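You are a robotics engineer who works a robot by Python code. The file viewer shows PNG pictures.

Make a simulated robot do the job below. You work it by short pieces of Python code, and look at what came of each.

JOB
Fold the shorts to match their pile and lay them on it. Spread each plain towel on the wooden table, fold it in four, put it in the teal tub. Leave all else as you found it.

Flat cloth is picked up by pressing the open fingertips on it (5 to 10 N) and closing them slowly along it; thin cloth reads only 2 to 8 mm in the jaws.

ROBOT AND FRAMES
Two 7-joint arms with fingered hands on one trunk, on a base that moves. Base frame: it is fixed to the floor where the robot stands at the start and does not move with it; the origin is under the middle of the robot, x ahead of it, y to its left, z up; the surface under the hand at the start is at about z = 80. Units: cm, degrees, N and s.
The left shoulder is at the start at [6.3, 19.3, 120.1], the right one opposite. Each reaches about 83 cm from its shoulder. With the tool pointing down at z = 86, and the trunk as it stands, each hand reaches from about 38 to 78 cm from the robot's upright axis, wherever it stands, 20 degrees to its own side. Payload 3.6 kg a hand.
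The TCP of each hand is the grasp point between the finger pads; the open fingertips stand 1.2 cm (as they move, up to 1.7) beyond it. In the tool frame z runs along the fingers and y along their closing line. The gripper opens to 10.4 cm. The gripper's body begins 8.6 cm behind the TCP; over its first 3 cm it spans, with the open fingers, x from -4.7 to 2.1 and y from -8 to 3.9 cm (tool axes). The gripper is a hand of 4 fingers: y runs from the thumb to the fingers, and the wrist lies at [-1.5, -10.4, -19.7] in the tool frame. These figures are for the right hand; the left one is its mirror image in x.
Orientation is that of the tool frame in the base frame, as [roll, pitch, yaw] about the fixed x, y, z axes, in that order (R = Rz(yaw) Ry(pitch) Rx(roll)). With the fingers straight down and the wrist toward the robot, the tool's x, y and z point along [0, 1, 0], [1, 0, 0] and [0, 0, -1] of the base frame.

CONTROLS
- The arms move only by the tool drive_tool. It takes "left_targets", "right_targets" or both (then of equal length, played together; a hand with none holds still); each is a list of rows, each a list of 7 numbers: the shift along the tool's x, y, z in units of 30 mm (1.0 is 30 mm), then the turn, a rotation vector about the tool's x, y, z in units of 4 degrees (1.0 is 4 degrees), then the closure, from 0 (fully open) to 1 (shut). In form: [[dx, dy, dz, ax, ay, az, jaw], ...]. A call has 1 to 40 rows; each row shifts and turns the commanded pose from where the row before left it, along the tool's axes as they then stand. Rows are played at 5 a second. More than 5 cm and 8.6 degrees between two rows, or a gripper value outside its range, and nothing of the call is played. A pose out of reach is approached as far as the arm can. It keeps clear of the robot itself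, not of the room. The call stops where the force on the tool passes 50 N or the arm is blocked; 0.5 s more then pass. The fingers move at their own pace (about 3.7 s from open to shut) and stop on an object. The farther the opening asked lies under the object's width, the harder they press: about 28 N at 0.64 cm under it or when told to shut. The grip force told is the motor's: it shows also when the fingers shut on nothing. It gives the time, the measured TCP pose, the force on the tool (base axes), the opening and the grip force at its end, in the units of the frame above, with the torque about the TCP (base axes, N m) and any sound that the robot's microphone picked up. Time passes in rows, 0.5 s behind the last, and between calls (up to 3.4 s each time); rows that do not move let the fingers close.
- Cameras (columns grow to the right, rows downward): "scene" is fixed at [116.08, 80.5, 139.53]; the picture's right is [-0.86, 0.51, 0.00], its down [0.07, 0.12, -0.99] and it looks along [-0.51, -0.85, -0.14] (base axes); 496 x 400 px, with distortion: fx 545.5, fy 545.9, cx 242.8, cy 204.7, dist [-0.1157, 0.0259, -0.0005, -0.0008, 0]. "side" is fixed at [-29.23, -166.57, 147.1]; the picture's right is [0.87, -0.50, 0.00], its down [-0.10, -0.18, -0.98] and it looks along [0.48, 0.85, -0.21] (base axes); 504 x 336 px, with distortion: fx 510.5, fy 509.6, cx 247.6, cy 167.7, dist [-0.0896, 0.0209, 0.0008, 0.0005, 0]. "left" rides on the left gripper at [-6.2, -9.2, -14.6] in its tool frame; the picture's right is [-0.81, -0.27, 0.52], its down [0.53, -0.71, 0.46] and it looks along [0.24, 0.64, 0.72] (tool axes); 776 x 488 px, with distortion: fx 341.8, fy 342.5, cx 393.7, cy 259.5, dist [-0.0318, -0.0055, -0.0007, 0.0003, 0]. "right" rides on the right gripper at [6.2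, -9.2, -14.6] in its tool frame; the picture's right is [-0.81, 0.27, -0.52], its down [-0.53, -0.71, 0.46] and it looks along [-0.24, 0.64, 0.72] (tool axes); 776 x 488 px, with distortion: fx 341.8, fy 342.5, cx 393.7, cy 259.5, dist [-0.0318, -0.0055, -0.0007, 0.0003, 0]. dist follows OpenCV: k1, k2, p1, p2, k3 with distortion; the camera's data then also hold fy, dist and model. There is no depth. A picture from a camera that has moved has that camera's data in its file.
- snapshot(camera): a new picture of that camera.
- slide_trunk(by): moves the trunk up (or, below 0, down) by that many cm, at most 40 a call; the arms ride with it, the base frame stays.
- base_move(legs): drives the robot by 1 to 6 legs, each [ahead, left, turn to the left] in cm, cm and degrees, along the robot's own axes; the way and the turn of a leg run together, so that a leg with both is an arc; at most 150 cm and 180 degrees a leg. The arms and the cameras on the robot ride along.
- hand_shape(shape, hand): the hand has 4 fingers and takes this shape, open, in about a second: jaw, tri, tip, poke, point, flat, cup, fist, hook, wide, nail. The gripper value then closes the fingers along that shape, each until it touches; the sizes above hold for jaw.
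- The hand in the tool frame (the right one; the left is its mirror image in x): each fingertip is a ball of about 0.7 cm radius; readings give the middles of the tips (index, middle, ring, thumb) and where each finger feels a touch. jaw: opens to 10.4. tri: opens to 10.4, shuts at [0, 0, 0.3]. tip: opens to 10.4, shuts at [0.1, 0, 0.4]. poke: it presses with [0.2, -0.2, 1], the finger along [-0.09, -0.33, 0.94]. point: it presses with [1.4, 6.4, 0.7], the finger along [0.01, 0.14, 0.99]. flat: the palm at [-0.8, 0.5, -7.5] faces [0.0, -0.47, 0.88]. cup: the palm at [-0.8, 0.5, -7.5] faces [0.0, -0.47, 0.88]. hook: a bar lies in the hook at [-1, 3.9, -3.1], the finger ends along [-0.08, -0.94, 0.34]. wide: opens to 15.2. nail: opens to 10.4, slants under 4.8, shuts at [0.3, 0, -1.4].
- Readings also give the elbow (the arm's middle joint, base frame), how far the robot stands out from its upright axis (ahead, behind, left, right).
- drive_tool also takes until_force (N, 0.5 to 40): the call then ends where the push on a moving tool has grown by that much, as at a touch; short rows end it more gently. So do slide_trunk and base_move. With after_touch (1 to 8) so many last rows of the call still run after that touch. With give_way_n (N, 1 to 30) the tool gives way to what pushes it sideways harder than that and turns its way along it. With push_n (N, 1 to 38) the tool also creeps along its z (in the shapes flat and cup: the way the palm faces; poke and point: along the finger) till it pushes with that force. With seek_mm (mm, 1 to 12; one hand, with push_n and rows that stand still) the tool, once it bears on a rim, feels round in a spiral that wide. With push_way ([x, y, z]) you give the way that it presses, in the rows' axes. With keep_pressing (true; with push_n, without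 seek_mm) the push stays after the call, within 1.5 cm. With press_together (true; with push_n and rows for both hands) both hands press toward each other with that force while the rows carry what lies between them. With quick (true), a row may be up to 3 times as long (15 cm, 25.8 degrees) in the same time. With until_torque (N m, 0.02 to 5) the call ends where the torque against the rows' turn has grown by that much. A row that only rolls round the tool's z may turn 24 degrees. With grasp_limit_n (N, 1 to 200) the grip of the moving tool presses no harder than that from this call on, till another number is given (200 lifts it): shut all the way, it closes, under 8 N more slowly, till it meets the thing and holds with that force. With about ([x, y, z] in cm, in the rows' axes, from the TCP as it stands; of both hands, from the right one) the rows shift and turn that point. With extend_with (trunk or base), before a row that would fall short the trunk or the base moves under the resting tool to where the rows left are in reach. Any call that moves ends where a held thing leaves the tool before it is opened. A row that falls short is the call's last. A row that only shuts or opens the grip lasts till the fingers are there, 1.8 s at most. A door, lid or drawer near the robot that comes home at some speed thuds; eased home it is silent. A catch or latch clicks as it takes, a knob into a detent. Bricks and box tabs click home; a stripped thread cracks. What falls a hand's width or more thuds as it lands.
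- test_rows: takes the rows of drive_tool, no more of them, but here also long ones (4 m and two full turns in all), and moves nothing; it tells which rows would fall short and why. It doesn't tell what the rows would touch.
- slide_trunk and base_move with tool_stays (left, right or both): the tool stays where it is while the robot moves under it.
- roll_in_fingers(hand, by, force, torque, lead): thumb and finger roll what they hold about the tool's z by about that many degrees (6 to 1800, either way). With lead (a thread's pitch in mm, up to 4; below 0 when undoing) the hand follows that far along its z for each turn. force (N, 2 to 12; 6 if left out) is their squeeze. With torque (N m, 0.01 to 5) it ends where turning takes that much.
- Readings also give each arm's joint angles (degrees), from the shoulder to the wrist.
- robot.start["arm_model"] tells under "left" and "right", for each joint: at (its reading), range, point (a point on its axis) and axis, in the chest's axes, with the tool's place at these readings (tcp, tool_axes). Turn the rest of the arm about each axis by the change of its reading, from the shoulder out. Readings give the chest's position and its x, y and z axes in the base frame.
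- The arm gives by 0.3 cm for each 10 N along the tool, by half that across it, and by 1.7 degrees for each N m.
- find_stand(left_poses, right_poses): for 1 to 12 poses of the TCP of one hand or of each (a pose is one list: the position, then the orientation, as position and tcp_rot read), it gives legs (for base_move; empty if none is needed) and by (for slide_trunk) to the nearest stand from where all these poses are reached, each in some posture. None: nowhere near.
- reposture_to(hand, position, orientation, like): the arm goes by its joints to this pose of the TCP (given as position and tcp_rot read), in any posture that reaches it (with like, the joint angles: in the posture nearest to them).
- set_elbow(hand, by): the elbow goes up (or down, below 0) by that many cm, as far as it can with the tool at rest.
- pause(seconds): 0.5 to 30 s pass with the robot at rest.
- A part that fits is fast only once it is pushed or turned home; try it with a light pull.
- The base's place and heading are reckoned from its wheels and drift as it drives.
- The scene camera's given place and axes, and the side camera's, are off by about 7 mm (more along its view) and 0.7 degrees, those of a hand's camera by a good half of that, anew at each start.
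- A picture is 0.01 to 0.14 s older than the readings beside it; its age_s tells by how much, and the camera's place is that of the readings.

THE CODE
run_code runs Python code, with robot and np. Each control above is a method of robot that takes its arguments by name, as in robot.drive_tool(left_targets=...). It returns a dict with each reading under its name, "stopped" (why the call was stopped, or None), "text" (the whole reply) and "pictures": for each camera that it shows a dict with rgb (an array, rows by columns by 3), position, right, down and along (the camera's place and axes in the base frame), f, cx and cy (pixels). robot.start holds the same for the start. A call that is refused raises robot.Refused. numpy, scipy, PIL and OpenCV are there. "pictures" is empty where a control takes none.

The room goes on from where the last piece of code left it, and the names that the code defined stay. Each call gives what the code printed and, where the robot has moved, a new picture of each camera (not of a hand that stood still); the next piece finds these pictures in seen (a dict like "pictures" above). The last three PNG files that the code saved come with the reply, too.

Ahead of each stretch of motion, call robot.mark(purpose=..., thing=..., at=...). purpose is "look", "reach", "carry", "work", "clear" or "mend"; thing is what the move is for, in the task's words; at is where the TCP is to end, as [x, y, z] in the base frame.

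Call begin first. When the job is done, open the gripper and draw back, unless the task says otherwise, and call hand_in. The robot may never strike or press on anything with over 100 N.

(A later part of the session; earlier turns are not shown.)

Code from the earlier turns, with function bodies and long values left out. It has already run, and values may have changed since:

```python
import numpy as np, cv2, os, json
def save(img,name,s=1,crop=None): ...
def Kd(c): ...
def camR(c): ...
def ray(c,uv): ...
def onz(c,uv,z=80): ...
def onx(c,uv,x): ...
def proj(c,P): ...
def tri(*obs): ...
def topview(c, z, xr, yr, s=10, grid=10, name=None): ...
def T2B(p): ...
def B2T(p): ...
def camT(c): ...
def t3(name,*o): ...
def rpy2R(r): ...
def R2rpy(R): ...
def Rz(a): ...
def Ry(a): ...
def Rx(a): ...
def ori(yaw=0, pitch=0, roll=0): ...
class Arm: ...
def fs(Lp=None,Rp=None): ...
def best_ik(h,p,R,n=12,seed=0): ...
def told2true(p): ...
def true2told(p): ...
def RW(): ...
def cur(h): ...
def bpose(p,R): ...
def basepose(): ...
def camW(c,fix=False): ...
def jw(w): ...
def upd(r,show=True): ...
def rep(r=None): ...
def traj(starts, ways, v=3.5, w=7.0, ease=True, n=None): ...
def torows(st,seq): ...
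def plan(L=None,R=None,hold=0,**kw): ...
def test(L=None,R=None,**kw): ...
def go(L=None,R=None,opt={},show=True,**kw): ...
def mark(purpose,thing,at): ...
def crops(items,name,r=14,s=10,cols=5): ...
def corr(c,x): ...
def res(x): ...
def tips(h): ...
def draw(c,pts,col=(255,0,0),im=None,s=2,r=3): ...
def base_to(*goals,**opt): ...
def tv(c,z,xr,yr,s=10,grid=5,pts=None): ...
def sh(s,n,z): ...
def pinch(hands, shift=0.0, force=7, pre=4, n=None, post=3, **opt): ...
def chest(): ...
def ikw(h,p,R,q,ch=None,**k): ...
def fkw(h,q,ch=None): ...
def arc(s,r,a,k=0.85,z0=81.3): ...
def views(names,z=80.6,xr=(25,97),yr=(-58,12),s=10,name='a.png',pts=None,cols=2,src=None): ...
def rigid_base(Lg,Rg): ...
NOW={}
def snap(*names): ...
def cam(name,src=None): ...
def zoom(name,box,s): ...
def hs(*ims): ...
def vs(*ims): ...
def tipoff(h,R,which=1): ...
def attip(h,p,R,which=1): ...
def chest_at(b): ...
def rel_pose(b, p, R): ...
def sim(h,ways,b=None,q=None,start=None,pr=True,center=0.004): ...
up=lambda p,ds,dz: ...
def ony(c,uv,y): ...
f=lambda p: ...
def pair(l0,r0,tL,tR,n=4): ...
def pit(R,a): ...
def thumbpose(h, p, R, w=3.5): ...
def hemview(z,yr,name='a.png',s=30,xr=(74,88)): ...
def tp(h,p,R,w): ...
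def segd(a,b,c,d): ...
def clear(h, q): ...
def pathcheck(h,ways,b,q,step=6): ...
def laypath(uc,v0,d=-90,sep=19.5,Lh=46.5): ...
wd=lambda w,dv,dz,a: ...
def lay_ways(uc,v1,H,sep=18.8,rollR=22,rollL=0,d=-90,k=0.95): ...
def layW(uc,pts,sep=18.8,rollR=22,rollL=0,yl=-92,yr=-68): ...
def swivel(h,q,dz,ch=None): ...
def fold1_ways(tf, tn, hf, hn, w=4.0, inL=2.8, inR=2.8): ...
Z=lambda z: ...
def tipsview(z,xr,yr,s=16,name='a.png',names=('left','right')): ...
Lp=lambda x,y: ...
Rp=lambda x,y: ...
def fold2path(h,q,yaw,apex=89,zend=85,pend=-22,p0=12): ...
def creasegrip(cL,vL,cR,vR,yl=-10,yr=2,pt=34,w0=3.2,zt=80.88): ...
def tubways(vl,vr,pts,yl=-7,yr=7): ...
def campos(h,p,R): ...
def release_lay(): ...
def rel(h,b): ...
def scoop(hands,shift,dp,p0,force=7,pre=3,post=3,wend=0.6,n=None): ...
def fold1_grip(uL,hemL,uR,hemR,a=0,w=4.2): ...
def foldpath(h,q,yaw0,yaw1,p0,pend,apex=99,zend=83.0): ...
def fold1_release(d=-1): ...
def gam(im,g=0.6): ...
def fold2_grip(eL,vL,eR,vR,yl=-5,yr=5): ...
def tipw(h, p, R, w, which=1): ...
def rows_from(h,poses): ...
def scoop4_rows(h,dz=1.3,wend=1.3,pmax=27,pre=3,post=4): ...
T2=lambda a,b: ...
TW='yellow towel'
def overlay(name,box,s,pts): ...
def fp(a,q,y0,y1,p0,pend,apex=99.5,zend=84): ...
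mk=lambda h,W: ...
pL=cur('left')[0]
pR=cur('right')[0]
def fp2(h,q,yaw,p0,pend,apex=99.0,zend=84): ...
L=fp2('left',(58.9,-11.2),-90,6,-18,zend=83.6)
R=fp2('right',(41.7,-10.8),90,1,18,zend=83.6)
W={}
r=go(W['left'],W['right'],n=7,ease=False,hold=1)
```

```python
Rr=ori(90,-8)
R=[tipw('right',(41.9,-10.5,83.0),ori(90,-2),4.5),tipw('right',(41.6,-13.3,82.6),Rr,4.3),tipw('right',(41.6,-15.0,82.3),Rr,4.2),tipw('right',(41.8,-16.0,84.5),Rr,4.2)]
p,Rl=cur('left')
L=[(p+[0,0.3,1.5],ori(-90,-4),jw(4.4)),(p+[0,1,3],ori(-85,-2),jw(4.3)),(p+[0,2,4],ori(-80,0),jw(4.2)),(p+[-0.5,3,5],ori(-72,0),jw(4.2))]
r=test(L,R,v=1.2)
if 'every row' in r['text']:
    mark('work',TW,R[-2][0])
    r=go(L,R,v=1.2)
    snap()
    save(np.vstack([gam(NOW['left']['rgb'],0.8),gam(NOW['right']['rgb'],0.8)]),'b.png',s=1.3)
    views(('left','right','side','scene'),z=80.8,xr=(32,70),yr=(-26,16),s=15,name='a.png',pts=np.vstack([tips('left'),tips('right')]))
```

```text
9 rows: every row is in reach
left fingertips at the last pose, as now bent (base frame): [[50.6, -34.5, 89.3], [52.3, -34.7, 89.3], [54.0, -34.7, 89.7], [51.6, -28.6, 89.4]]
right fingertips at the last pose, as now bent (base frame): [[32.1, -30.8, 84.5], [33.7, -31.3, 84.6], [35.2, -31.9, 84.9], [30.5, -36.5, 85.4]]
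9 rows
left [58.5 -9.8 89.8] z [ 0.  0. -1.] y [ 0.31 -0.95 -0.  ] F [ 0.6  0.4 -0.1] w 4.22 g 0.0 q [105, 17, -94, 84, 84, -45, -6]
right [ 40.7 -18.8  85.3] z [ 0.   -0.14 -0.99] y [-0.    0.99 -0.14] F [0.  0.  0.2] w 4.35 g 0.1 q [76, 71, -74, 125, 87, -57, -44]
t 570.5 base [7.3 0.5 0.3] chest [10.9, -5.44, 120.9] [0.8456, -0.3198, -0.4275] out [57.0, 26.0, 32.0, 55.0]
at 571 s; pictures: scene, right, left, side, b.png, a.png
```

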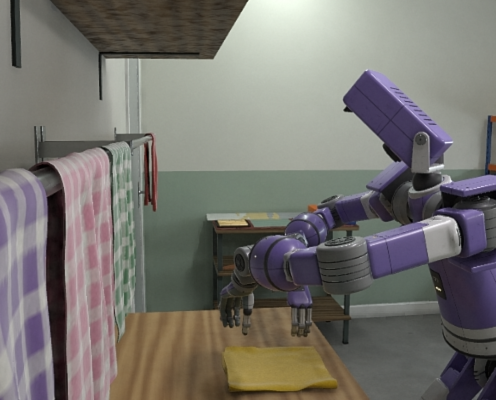

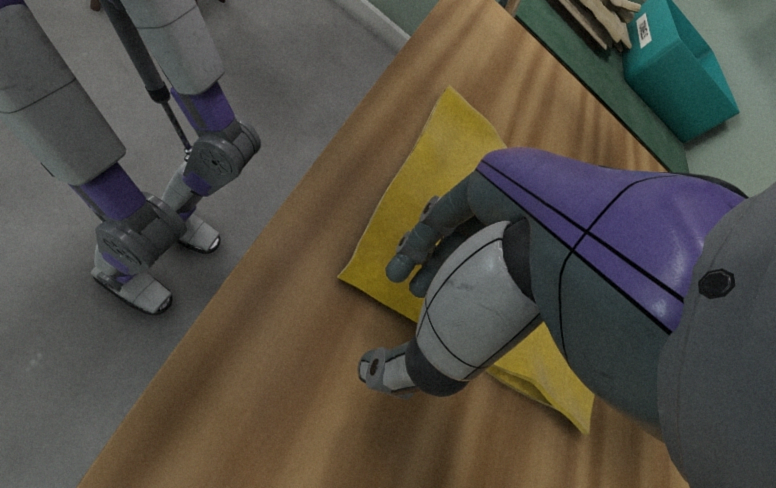

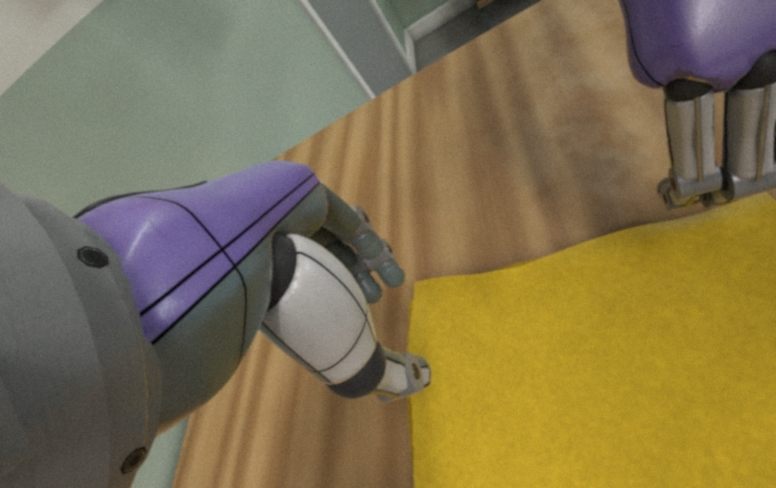

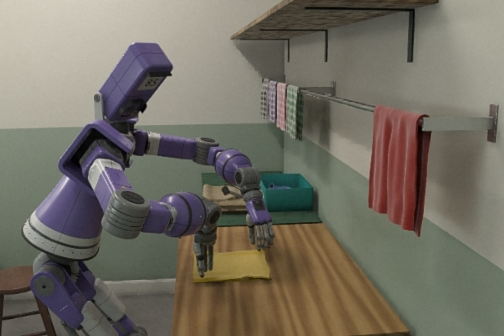

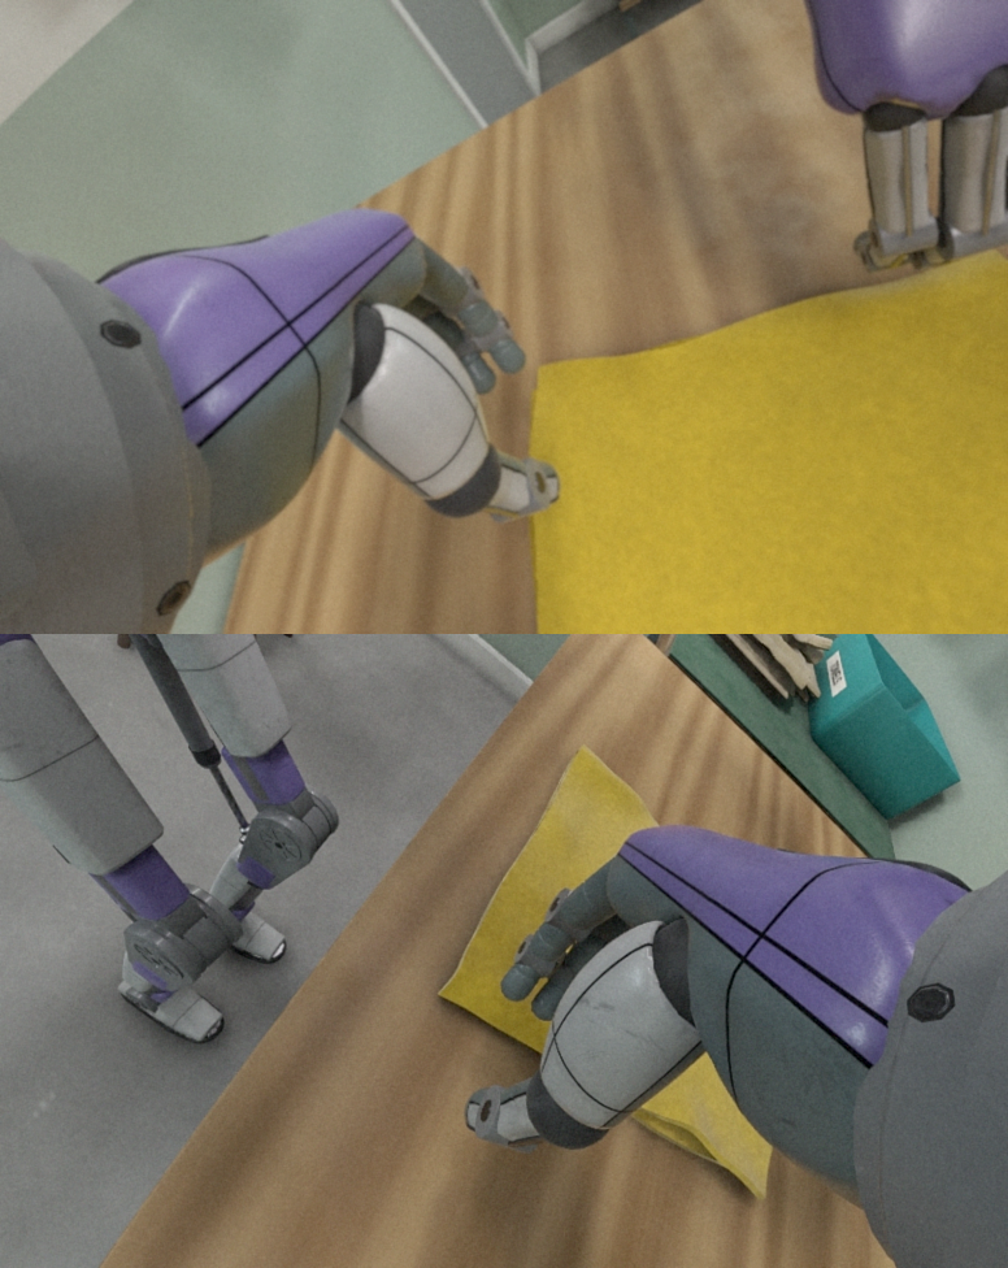

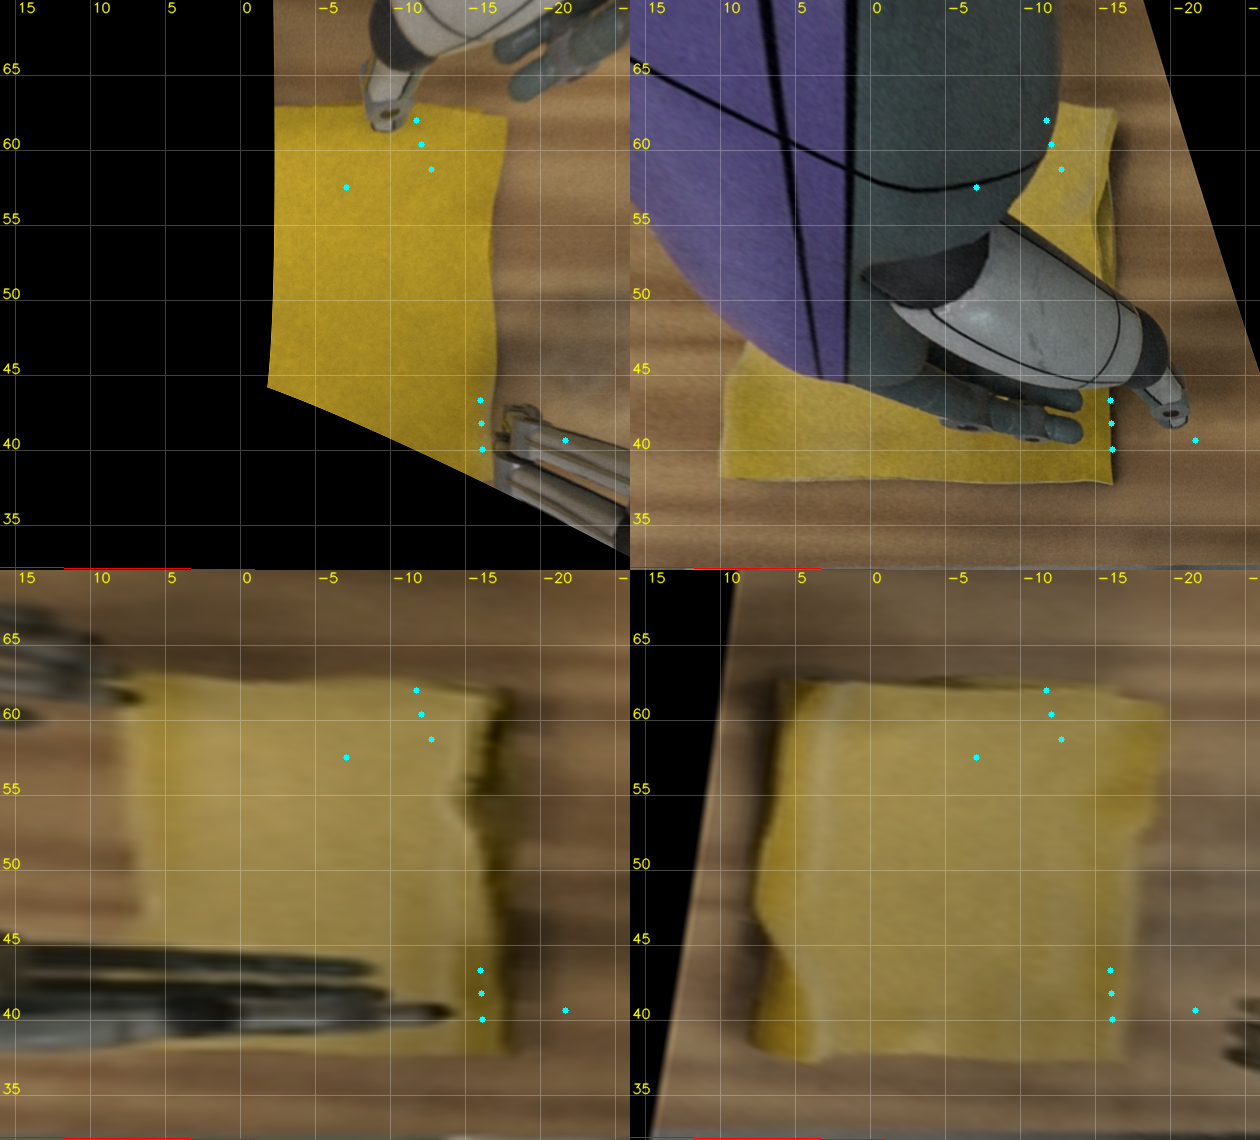

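```python
mark('reach',TW,(59,3,81.3))
r=base_to((0.8,-4.0,0))
print(cur('left')[0],cur('right')[0])
L=[((57,-5,90),ori(-38,-2),jw(4.2)),((60.5,3.0,87),ori(-5,-4),jw(4.2))]
R=[((46,-19,89),ori(50,-5),jw(4.2)),((60.5,-11.9,87),ori(5,-4),jw(4.2))]
r=test(L,R)
sim('left',L); sim('right',R)
if 'every row' in r['text']:
    r=go(L,R)
    snap()
    views(('left','right','side','scene'),z=80.6,xr=(32,70),yr=(-26,16),s=15,name='a.png',pts=np.vstack([tips('left'),tips('right')]))
```

```text
left [ 51.8 -14.7  89.8] z [ 0.  0. -1.] y [ 0.3  -0.95 -0.  ] F [0.6 0.1 0. ] w 4.22 g 0.1 q [105, 17, -94, 84, 84, -45, -6]
right [ 34.  -23.5  85.3] z [ 0.   -0.14 -0.99] y [ 0.01  0.99 -0.14] F [-0.   0.4 -0.1] w 4.35 g 0.1 q [76, 71, -74, 125, 87, -57, -44]
t 571.9 base [ 0.1 -4.  -0.2] chest [3.16, -7.36, 120.9] [0.8435, -0.3257, -0.4271] out [57.0, 26.0, 32.0, 55.0]
[ 51.79598962 -14.67848931  89.76      ] [ 33.97179766 -23.51382072  85.31      ]
14 rows: every row is in reach
left fingertips at the last pose, as now bent (base frame): [[60.2, -22.2, 86.4], [60.9, -20.6, 86.4], [61.7, -19.1, 86.8], [55.3, -19.1, 86.9]]
right fingertips at the last pose, as now bent (base frame): [[55.4, -34.5, 86.4], [55.0, -36.1, 86.5], [54.7, -37.7, 86.7], [49.8, -33.5, 86.9]]
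  left [57. -5. 90.] q [107, 27, -96, 90, 63, -50, 35] err 0.0 elbow [ 35.  26. 115.]
  left [60.  3. 87.] q [103, 30, -95, 87, 50, -61, 64] err 0.0 elbow [ 35.  28. 114.]
  right [ 46. -19.  89.] q [82, 58, -69, 116, 68, -58, 6] err 0.0 elbow [ 23. -49. 110.]
  right [ 60. -12.  87.] q [86, 27, -69, 86, 39, -72, 51] err 0.0 elbow [ 32. -36. 107.]
14 rows
left [60.5  3.  87. ] z [-0.07  0.   -1.  ] y [ 0.99 -0.09 -0.07] F [0.6 0.2 0.1] w 4.22 g 0.1 q [103, 30, -96, 87, 50, -60, 65]
right [ 60.5 -11.9  87. ] z [-0.07 -0.01 -1.  ] y [ 0.99  0.09 -0.07] F [-0.2  0.2 -0.1] w 4.35 g 0.0 q [85, 27, -68, 86, 38, -73, 50]
t 575.2 base [ 0.1 -4.  -0.2] chest [3.18, -7.36, 120.93] [0.8435, -0.3258, -0.427] out [67.0, 26.0, 39.0, 38.0]
at 575 s; pictures: scene, right, left, side, a.png
```

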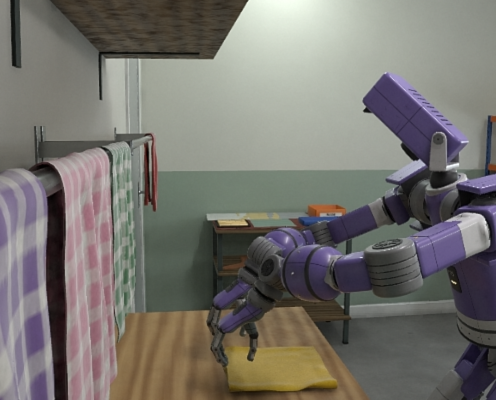

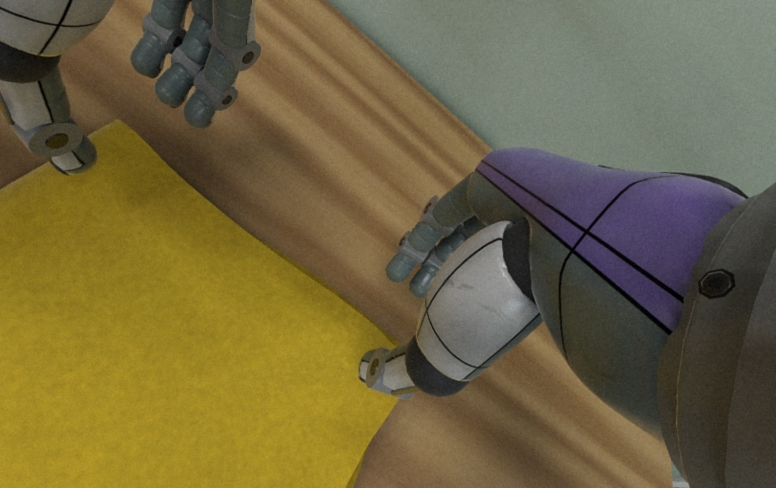

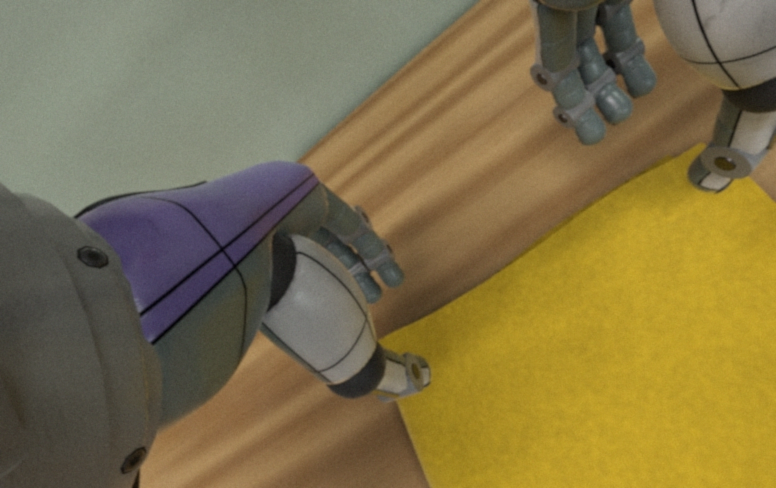

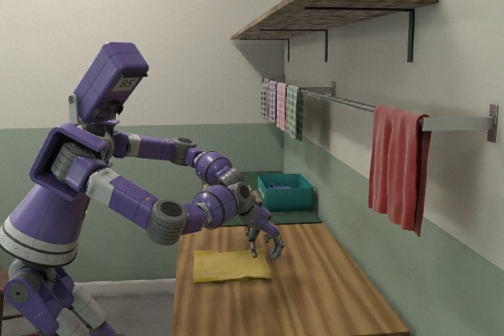

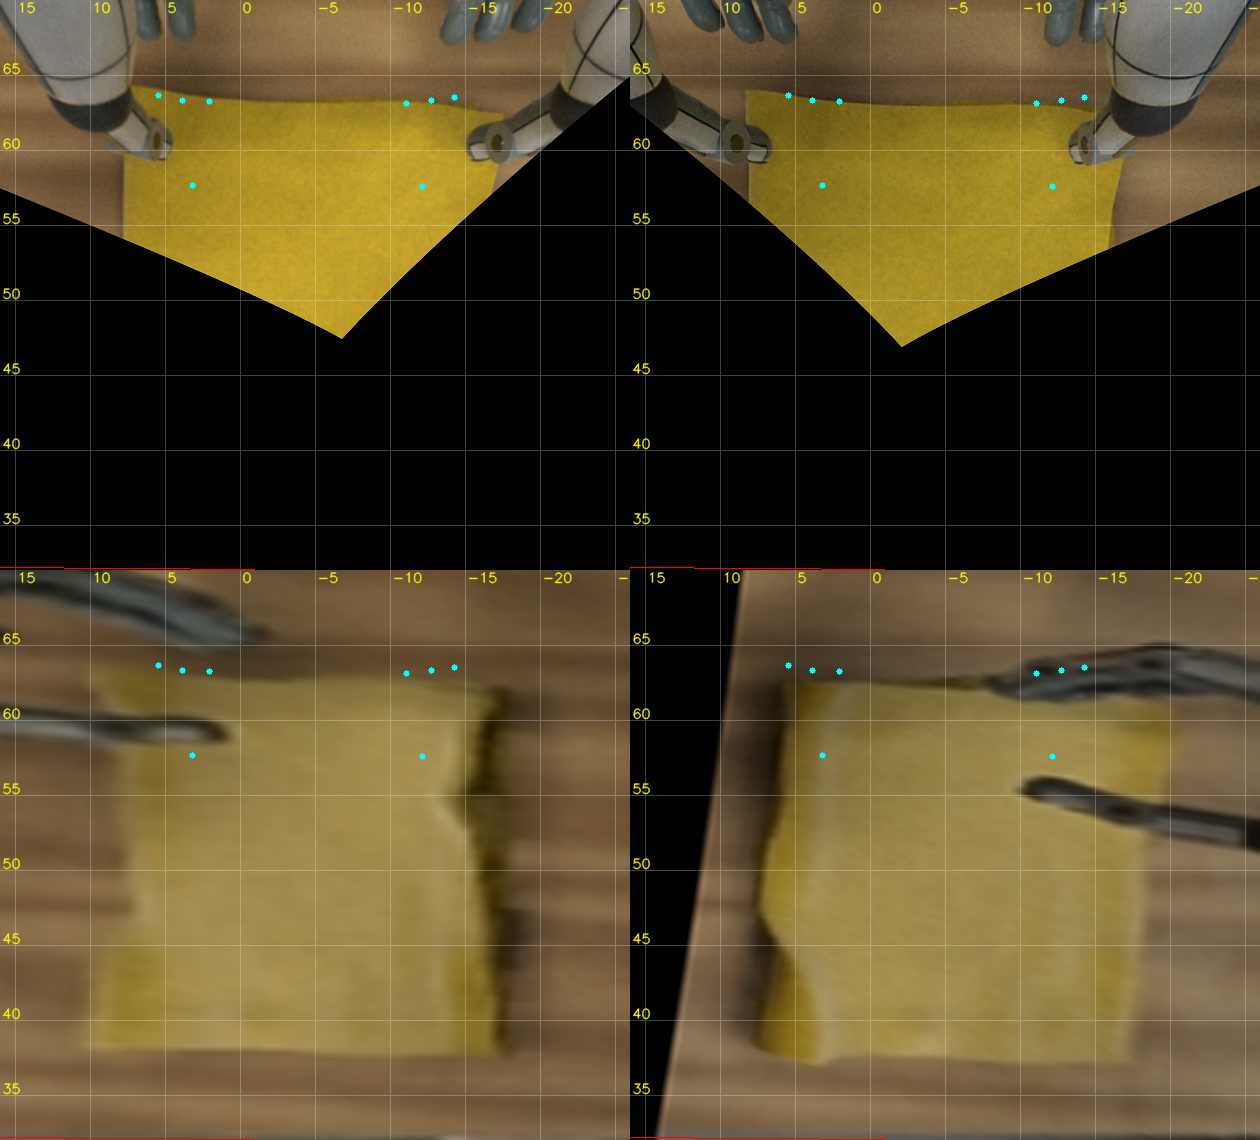

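```python
RL=ori(-3,-4); RR=ori(3,-4)
L=[attip('left',(64.1,3.7,84),RL,1),attip('left',(64.1,3.7,81.0),RL,1)]
R=[attip('right',(63.9,-12.7,84),RR,1),attip('right',(63.9,-12.7,81.0),RR,1)]
r=go(L,R,v=2.0,show=False); print(tips('left').round(1),tips('right').round(1))
r=scoop(['left','right'],-1.7,-5,-4,wend=0.8)
snap(); print(tips('left').round(1),tips('right').round(1))
save(np.vstack([gam(NOW['left']['rgb'],0.8),gam(NOW['right']['rgb'],0.8)]),'b.png',s=1.3)
save(np.hstack([gam(zoom('scene',(200,310,320,400),6),0.7),gam(zoom('side',(200,210,300,300),6),0.7)]),'c.png')
```

```text
[[64.1  1.9 80.9]
 [64.1  3.7 81. ]
 [64.4  5.3 81.3]
 [58.4  2.8 81.5]] [[ 63.8 -11.   80.9]
 [ 63.9 -12.7  81. ]
 [ 64.1 -14.3  81.3]
 [ 58.2 -11.9  81.4]]
left [59.7  2.7 81.3] z [-0.15  0.01 -0.99] y [ 0.99 -0.05 -0.15] F [ 1.4 -1.6  7.3] w 0.85 g 28.1 q [99, 25, -97, 78, 52, -58, 64]
right [ 59.5 -11.7  81.4] z [-0.15 -0.   -0.99] y [ 0.99  0.05 -0.15] F [1.9 1.5 6.9] w 1.29 g 28.1 q [81, 24, -69, 79, 38, -70, 50]
t 580.2 base [ 0.1 -4.  -0.2] chest [3.11, -7.32, 120.88] [0.8434, -0.3258, -0.4271] out [65.0, 26.0, 37.0, 37.0]
  > left_touch: [[-0.74, 1.39, 1.21], -, -, -]
  > right_touch: [[0.8, 1.49, 1.13], -, -, -]
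[[60.8  2.2 80.7]
 [60.7  3.8 80.9]
 [60.7  5.5 81.2]
 [59.1  2.6 81.4]] [[ 60.8 -11.1  80.7]
 [ 61.  -12.8  80.8]
 [ 60.7 -14.4  81.2]
 [ 59.1 -11.5  81.4]]
at 580 s; pictures: scene, right, left, side, b.png, c.png
```

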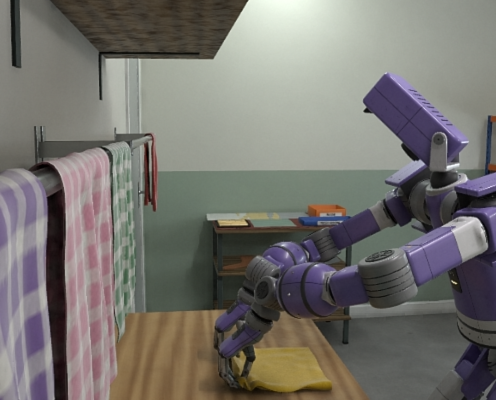

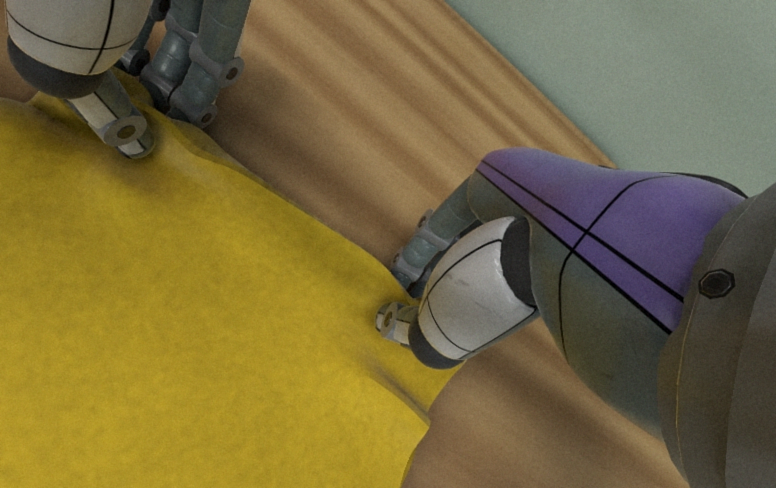

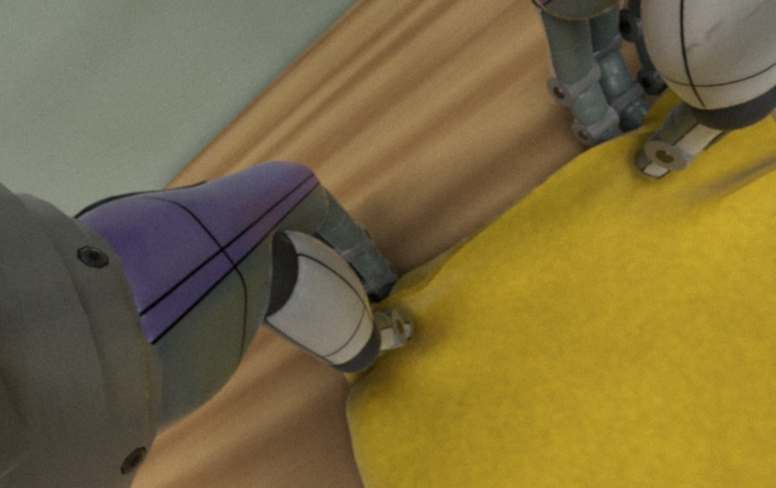

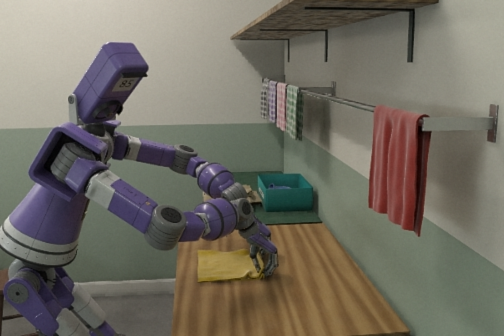

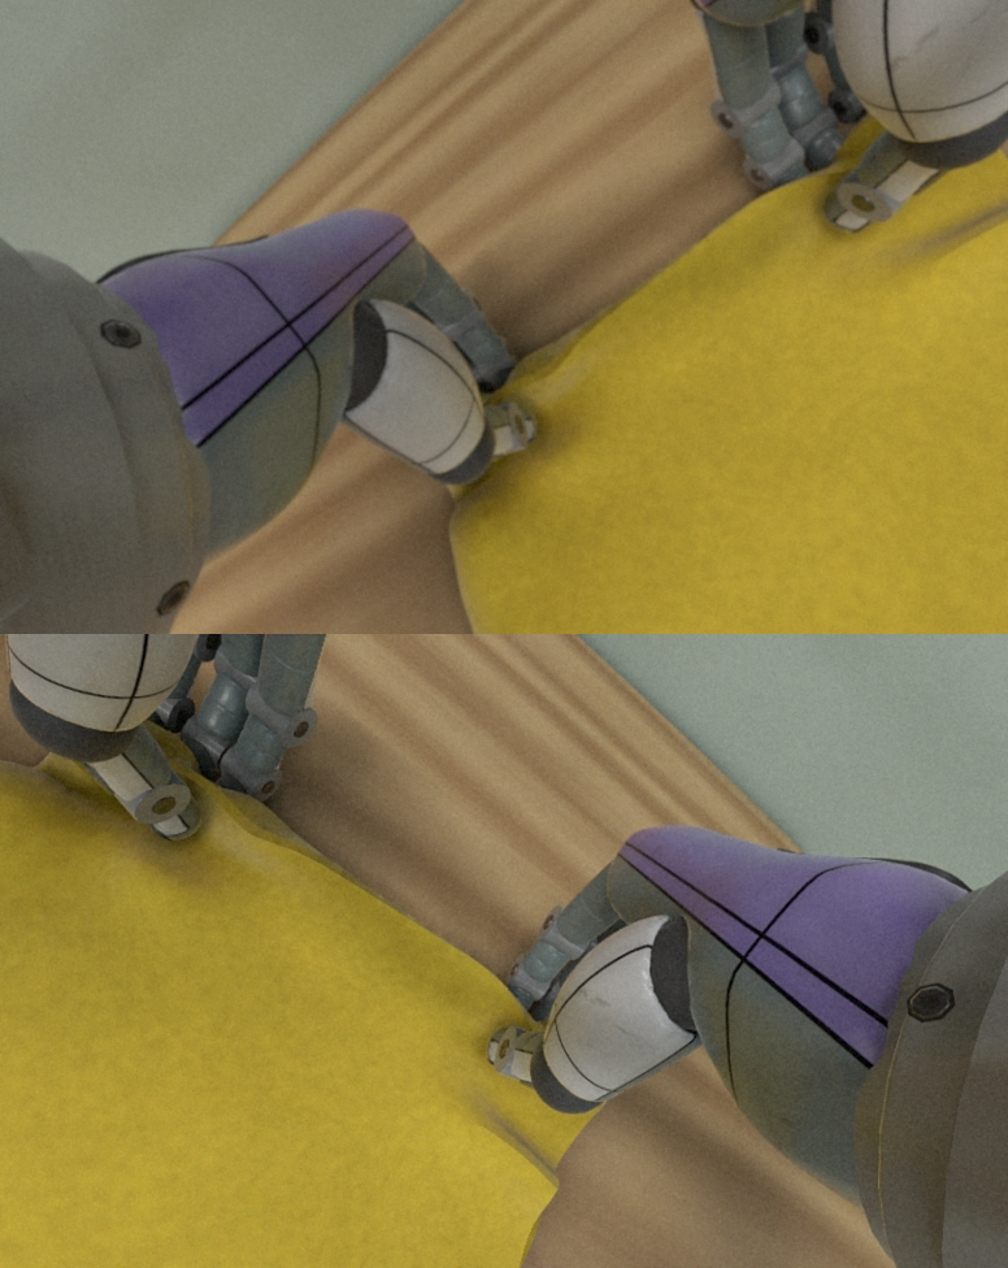

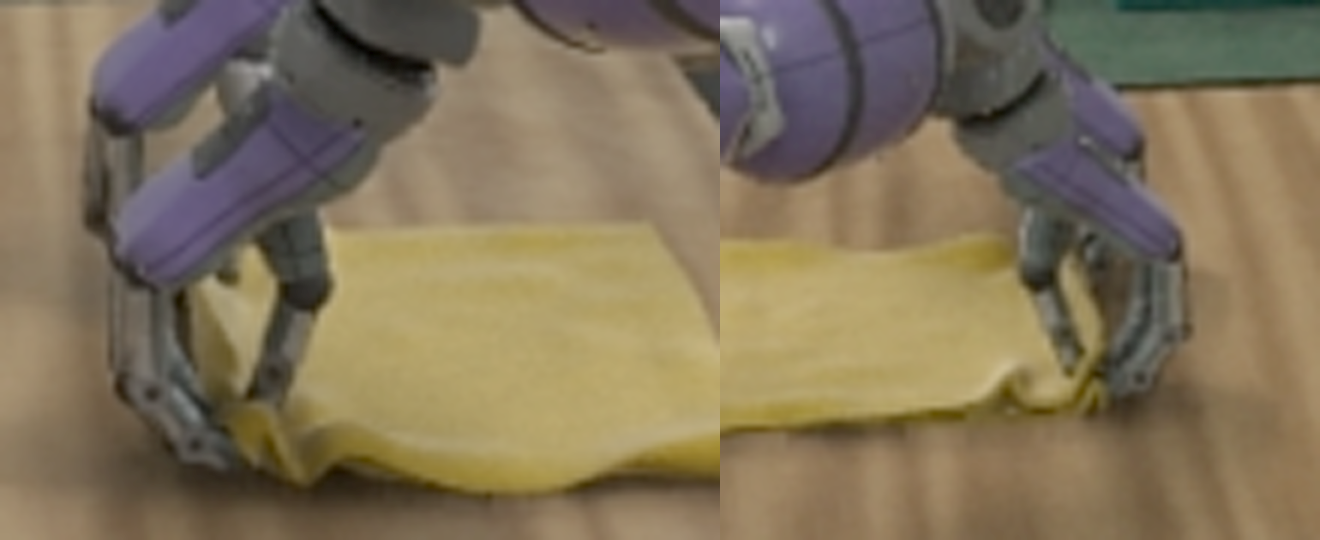

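```python
views(('side','scene'),z=80.6,xr=(32,70),yr=(-26,16),s=15,name='a.png')
pL=cur('left')[0]; pR=cur('right')[0]
L=[(pL+[-1.2,0,2.4],ori(-3,-8)),(pL+[-3.8,0,5.2],ori(-3,-3))]
R=[(pR+[-1.2,0,2.4],ori(3,-8)),(pR+[-3.8,0,5.2],ori(3,-3))]
mark('work',TW,(44.5,2.7,84.5))
r=go(L,R,v=1.4)
snap()
save(np.vstack([gam(NOW['left']['rgb'],0.8),gam(NOW['right']['rgb'],0.8)]),'b.png',s=1.3)
save(np.hstack([gam(zoom('scene',(205,310,305,400),8),0.7),gam(zoom('side',(200,210,290,300),8),0.7)]),'c.png')
```

```text
7 rows
left [55.8  2.8 86.2] z [-0.06  0.   -1.  ] y [ 1.   -0.05 -0.06] F [ 0.6 -0.1  0. ] w 0.36 g 27.8 q [101, 34, -96, 99, 43, -67, 75]
right [ 55.6 -11.8  86.2] z [-0.06 -0.01 -1.  ] y [ 1.    0.05 -0.06] F [0.4 0.3 0. ] w 1.0 g 28.2 q [80, 31, -68, 99, 33, -78, 59]
t 582.2 base [ 0.1 -4.  -0.2] chest [3.19, -7.37, 120.87] [0.8431, -0.3256, -0.4279] out [61.0, 26.0, 41.0, 40.0]
at 582 s; pictures: scene, right, left, side, a.png, b.png, c.png
```

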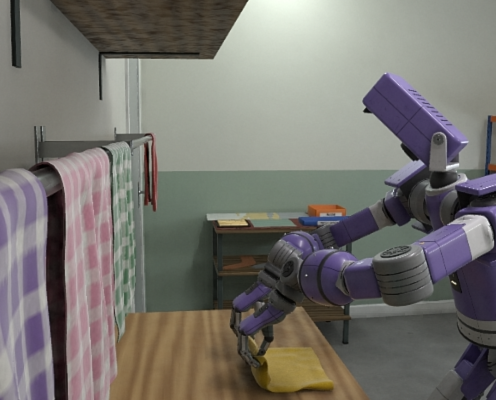

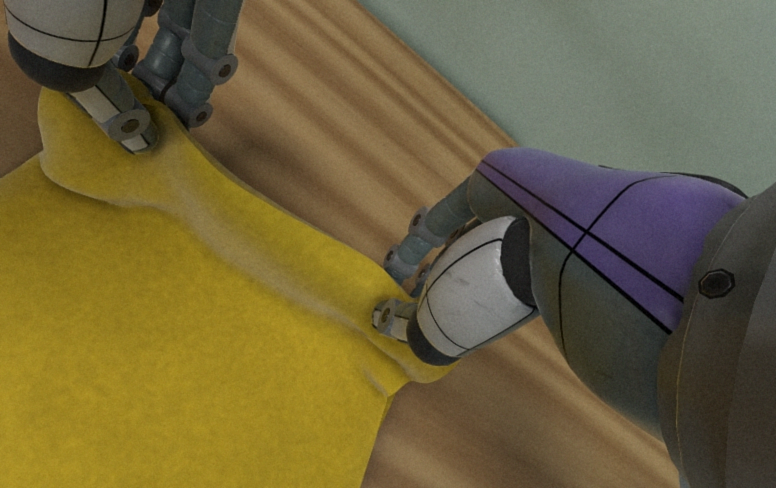

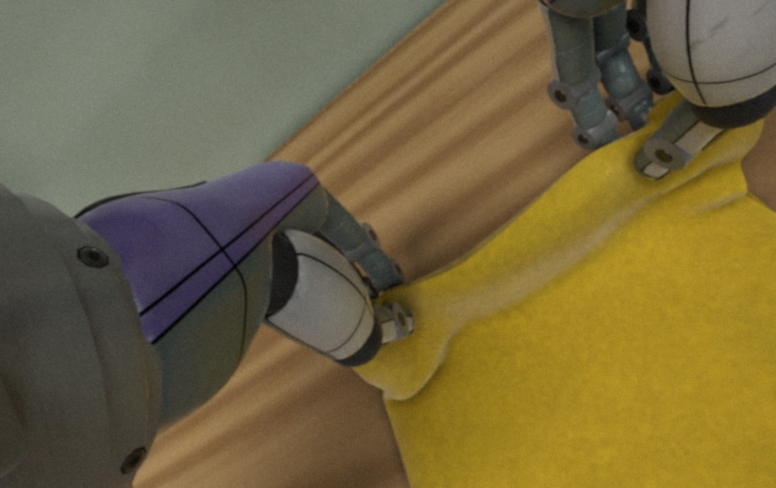

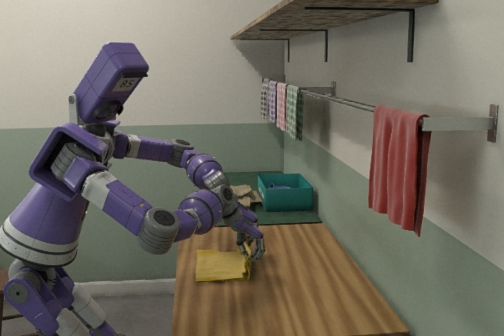

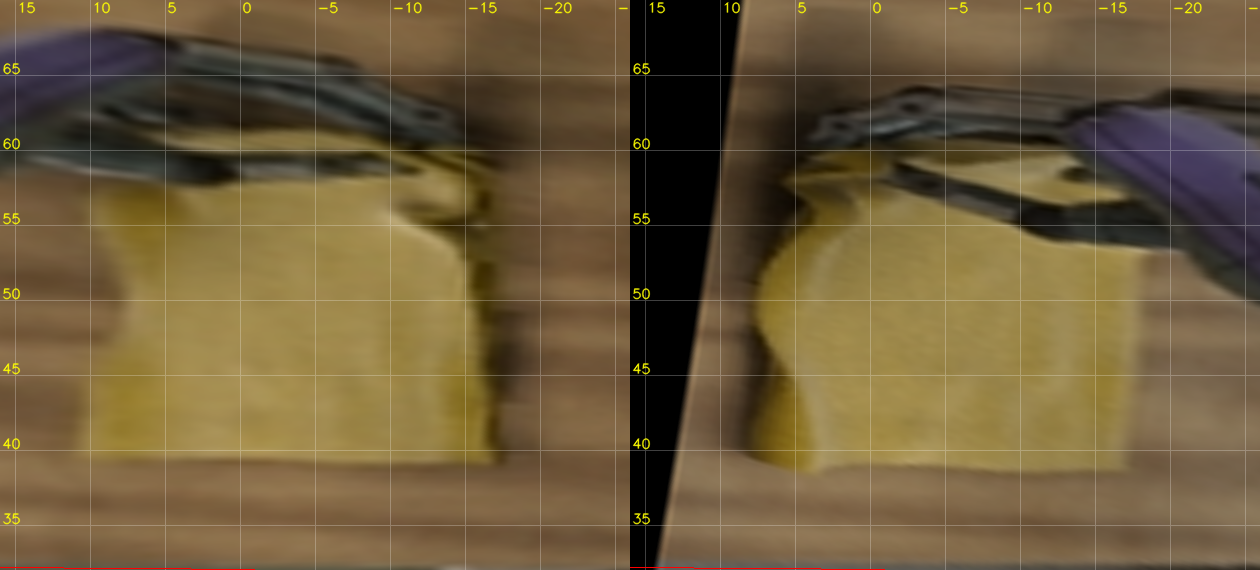

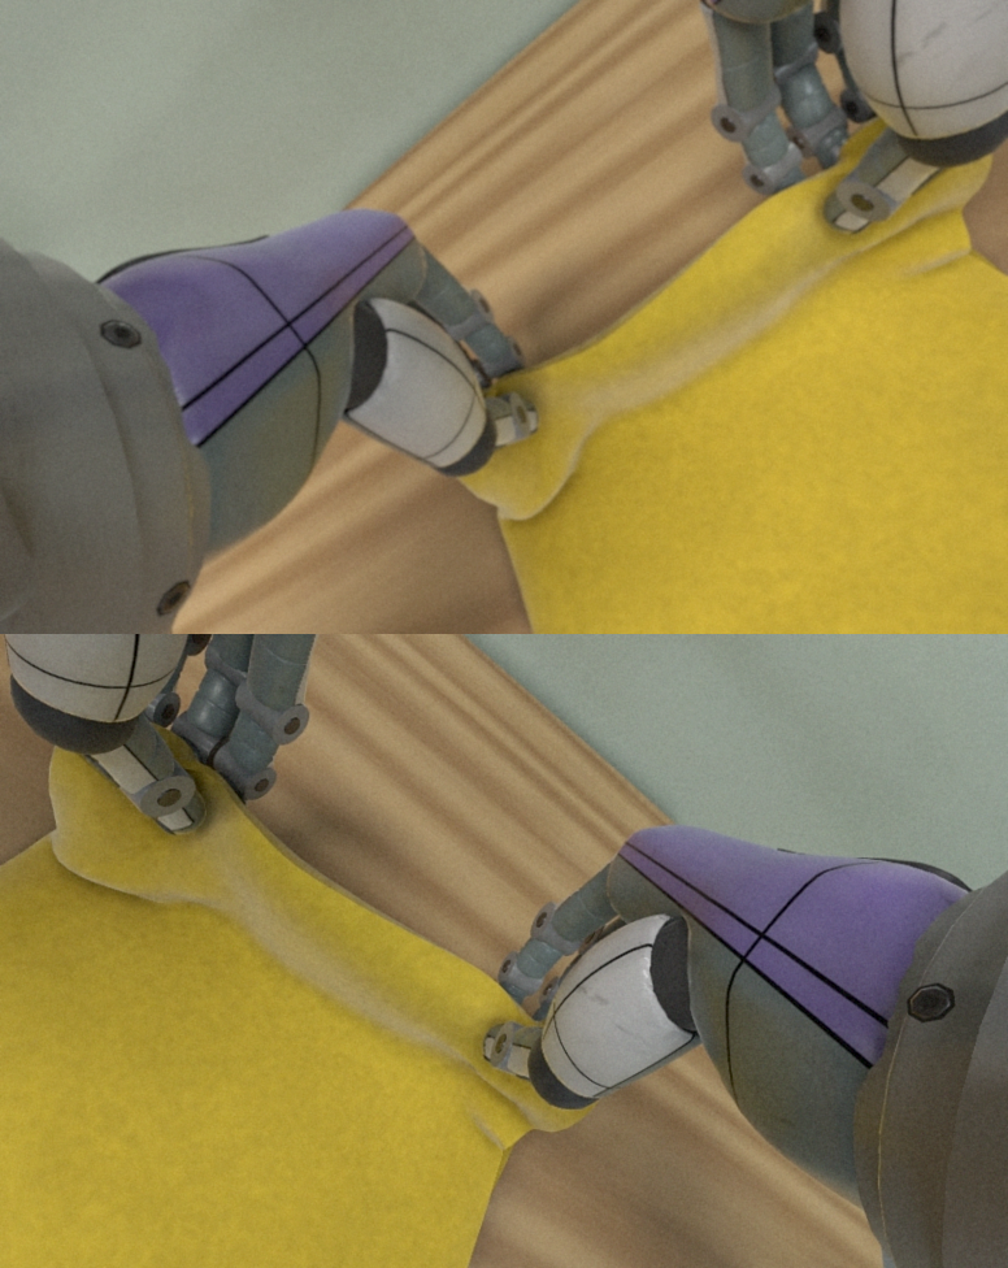

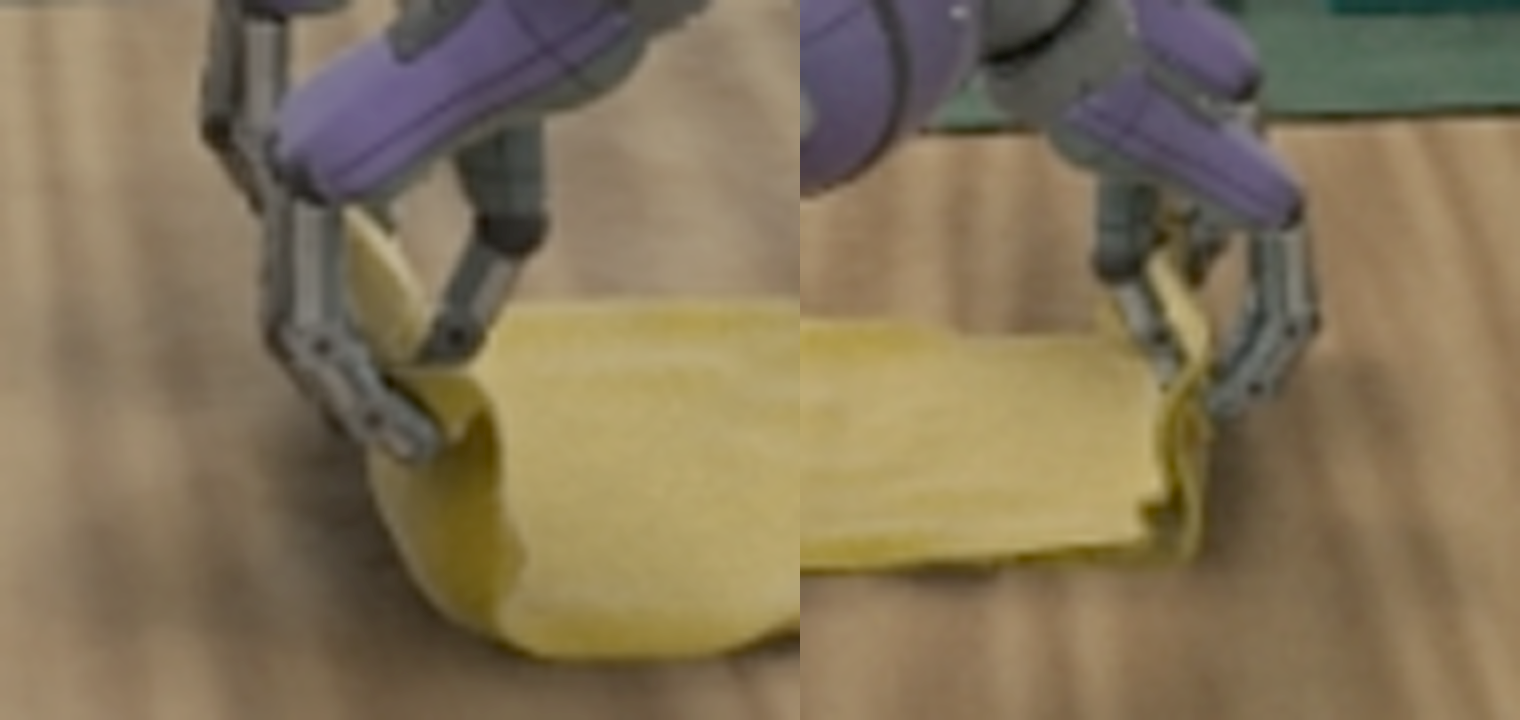

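```python
L=[((52.2,2.8,88.3),ori(-3,5)),((49.2,2.8,88.6),ori(-3,11)),((44.2,2.8,84.8),ori(-3,22))]
R=[((52.0,-11.8,88.3),ori(3,5)),((49.0,-11.8,88.6),ori(3,11)),((44.0,-11.8,84.8),ori(3,22))]
r=test(L,R,v=1.7,w=4)
if 'every row' in r['text']:
    r=go(L,R,v=1.7,w=4)
    snap()
    save(np.vstack([gam(NOW['left']['rgb'],0.8),gam(NOW['right']['rgb'],0.8)]),'b.png',s=1.3)
    save(np.hstack([gam(zoom('scene',(250,310,350,400),8),0.7),gam(zoom('side',(170,210,260,300),8),0.7)]),'c.png')
    tipsview(81,(32,62),(-24,14),s=18,name='a.png',names=('left','right','scene','side'))
```

```text
10 rows: every row is in reach
left fingertips at the last pose, as now bent (base frame): [[43.6, -15.8, 84.7], [43.8, -14.1, 84.7], [44.2, -12.4, 84.9], [42.3, -14.9, 84.6]]
right fingertips at the last pose, as now bent (base frame): [[39.0, -27.9, 85.0], [38.3, -29.9, 84.9], [37.1, -31.2, 85.1], [37.1, -27.8, 84.7]]
10 rows
left [44.2  2.8 84.7] z [ 0.37 -0.02 -0.93] y [ 0.93 -0.04  0.37] F [ 0.5  0.4 -0.2] w 0.32 g 28.2 q [87, 40, -108, 130, -10, -88, 103]
right [ 44.  -11.8  84.8] z [ 0.37  0.03 -0.93] y [0.93 0.04 0.37] F [0.5 0.3 0. ] w 0.58 g 27.9 q [62, 42, -81, 130, -16, -82, 83]
t 584.7 base [ 0.1 -4.  -0.2] chest [3.19, -7.36, 120.89] [0.8432, -0.3257, -0.4277] out [48.0, 26.0, 44.0, 45.0]
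at 585 s; pictures: scene, right, left, side, b.png, c.png, a.png
```

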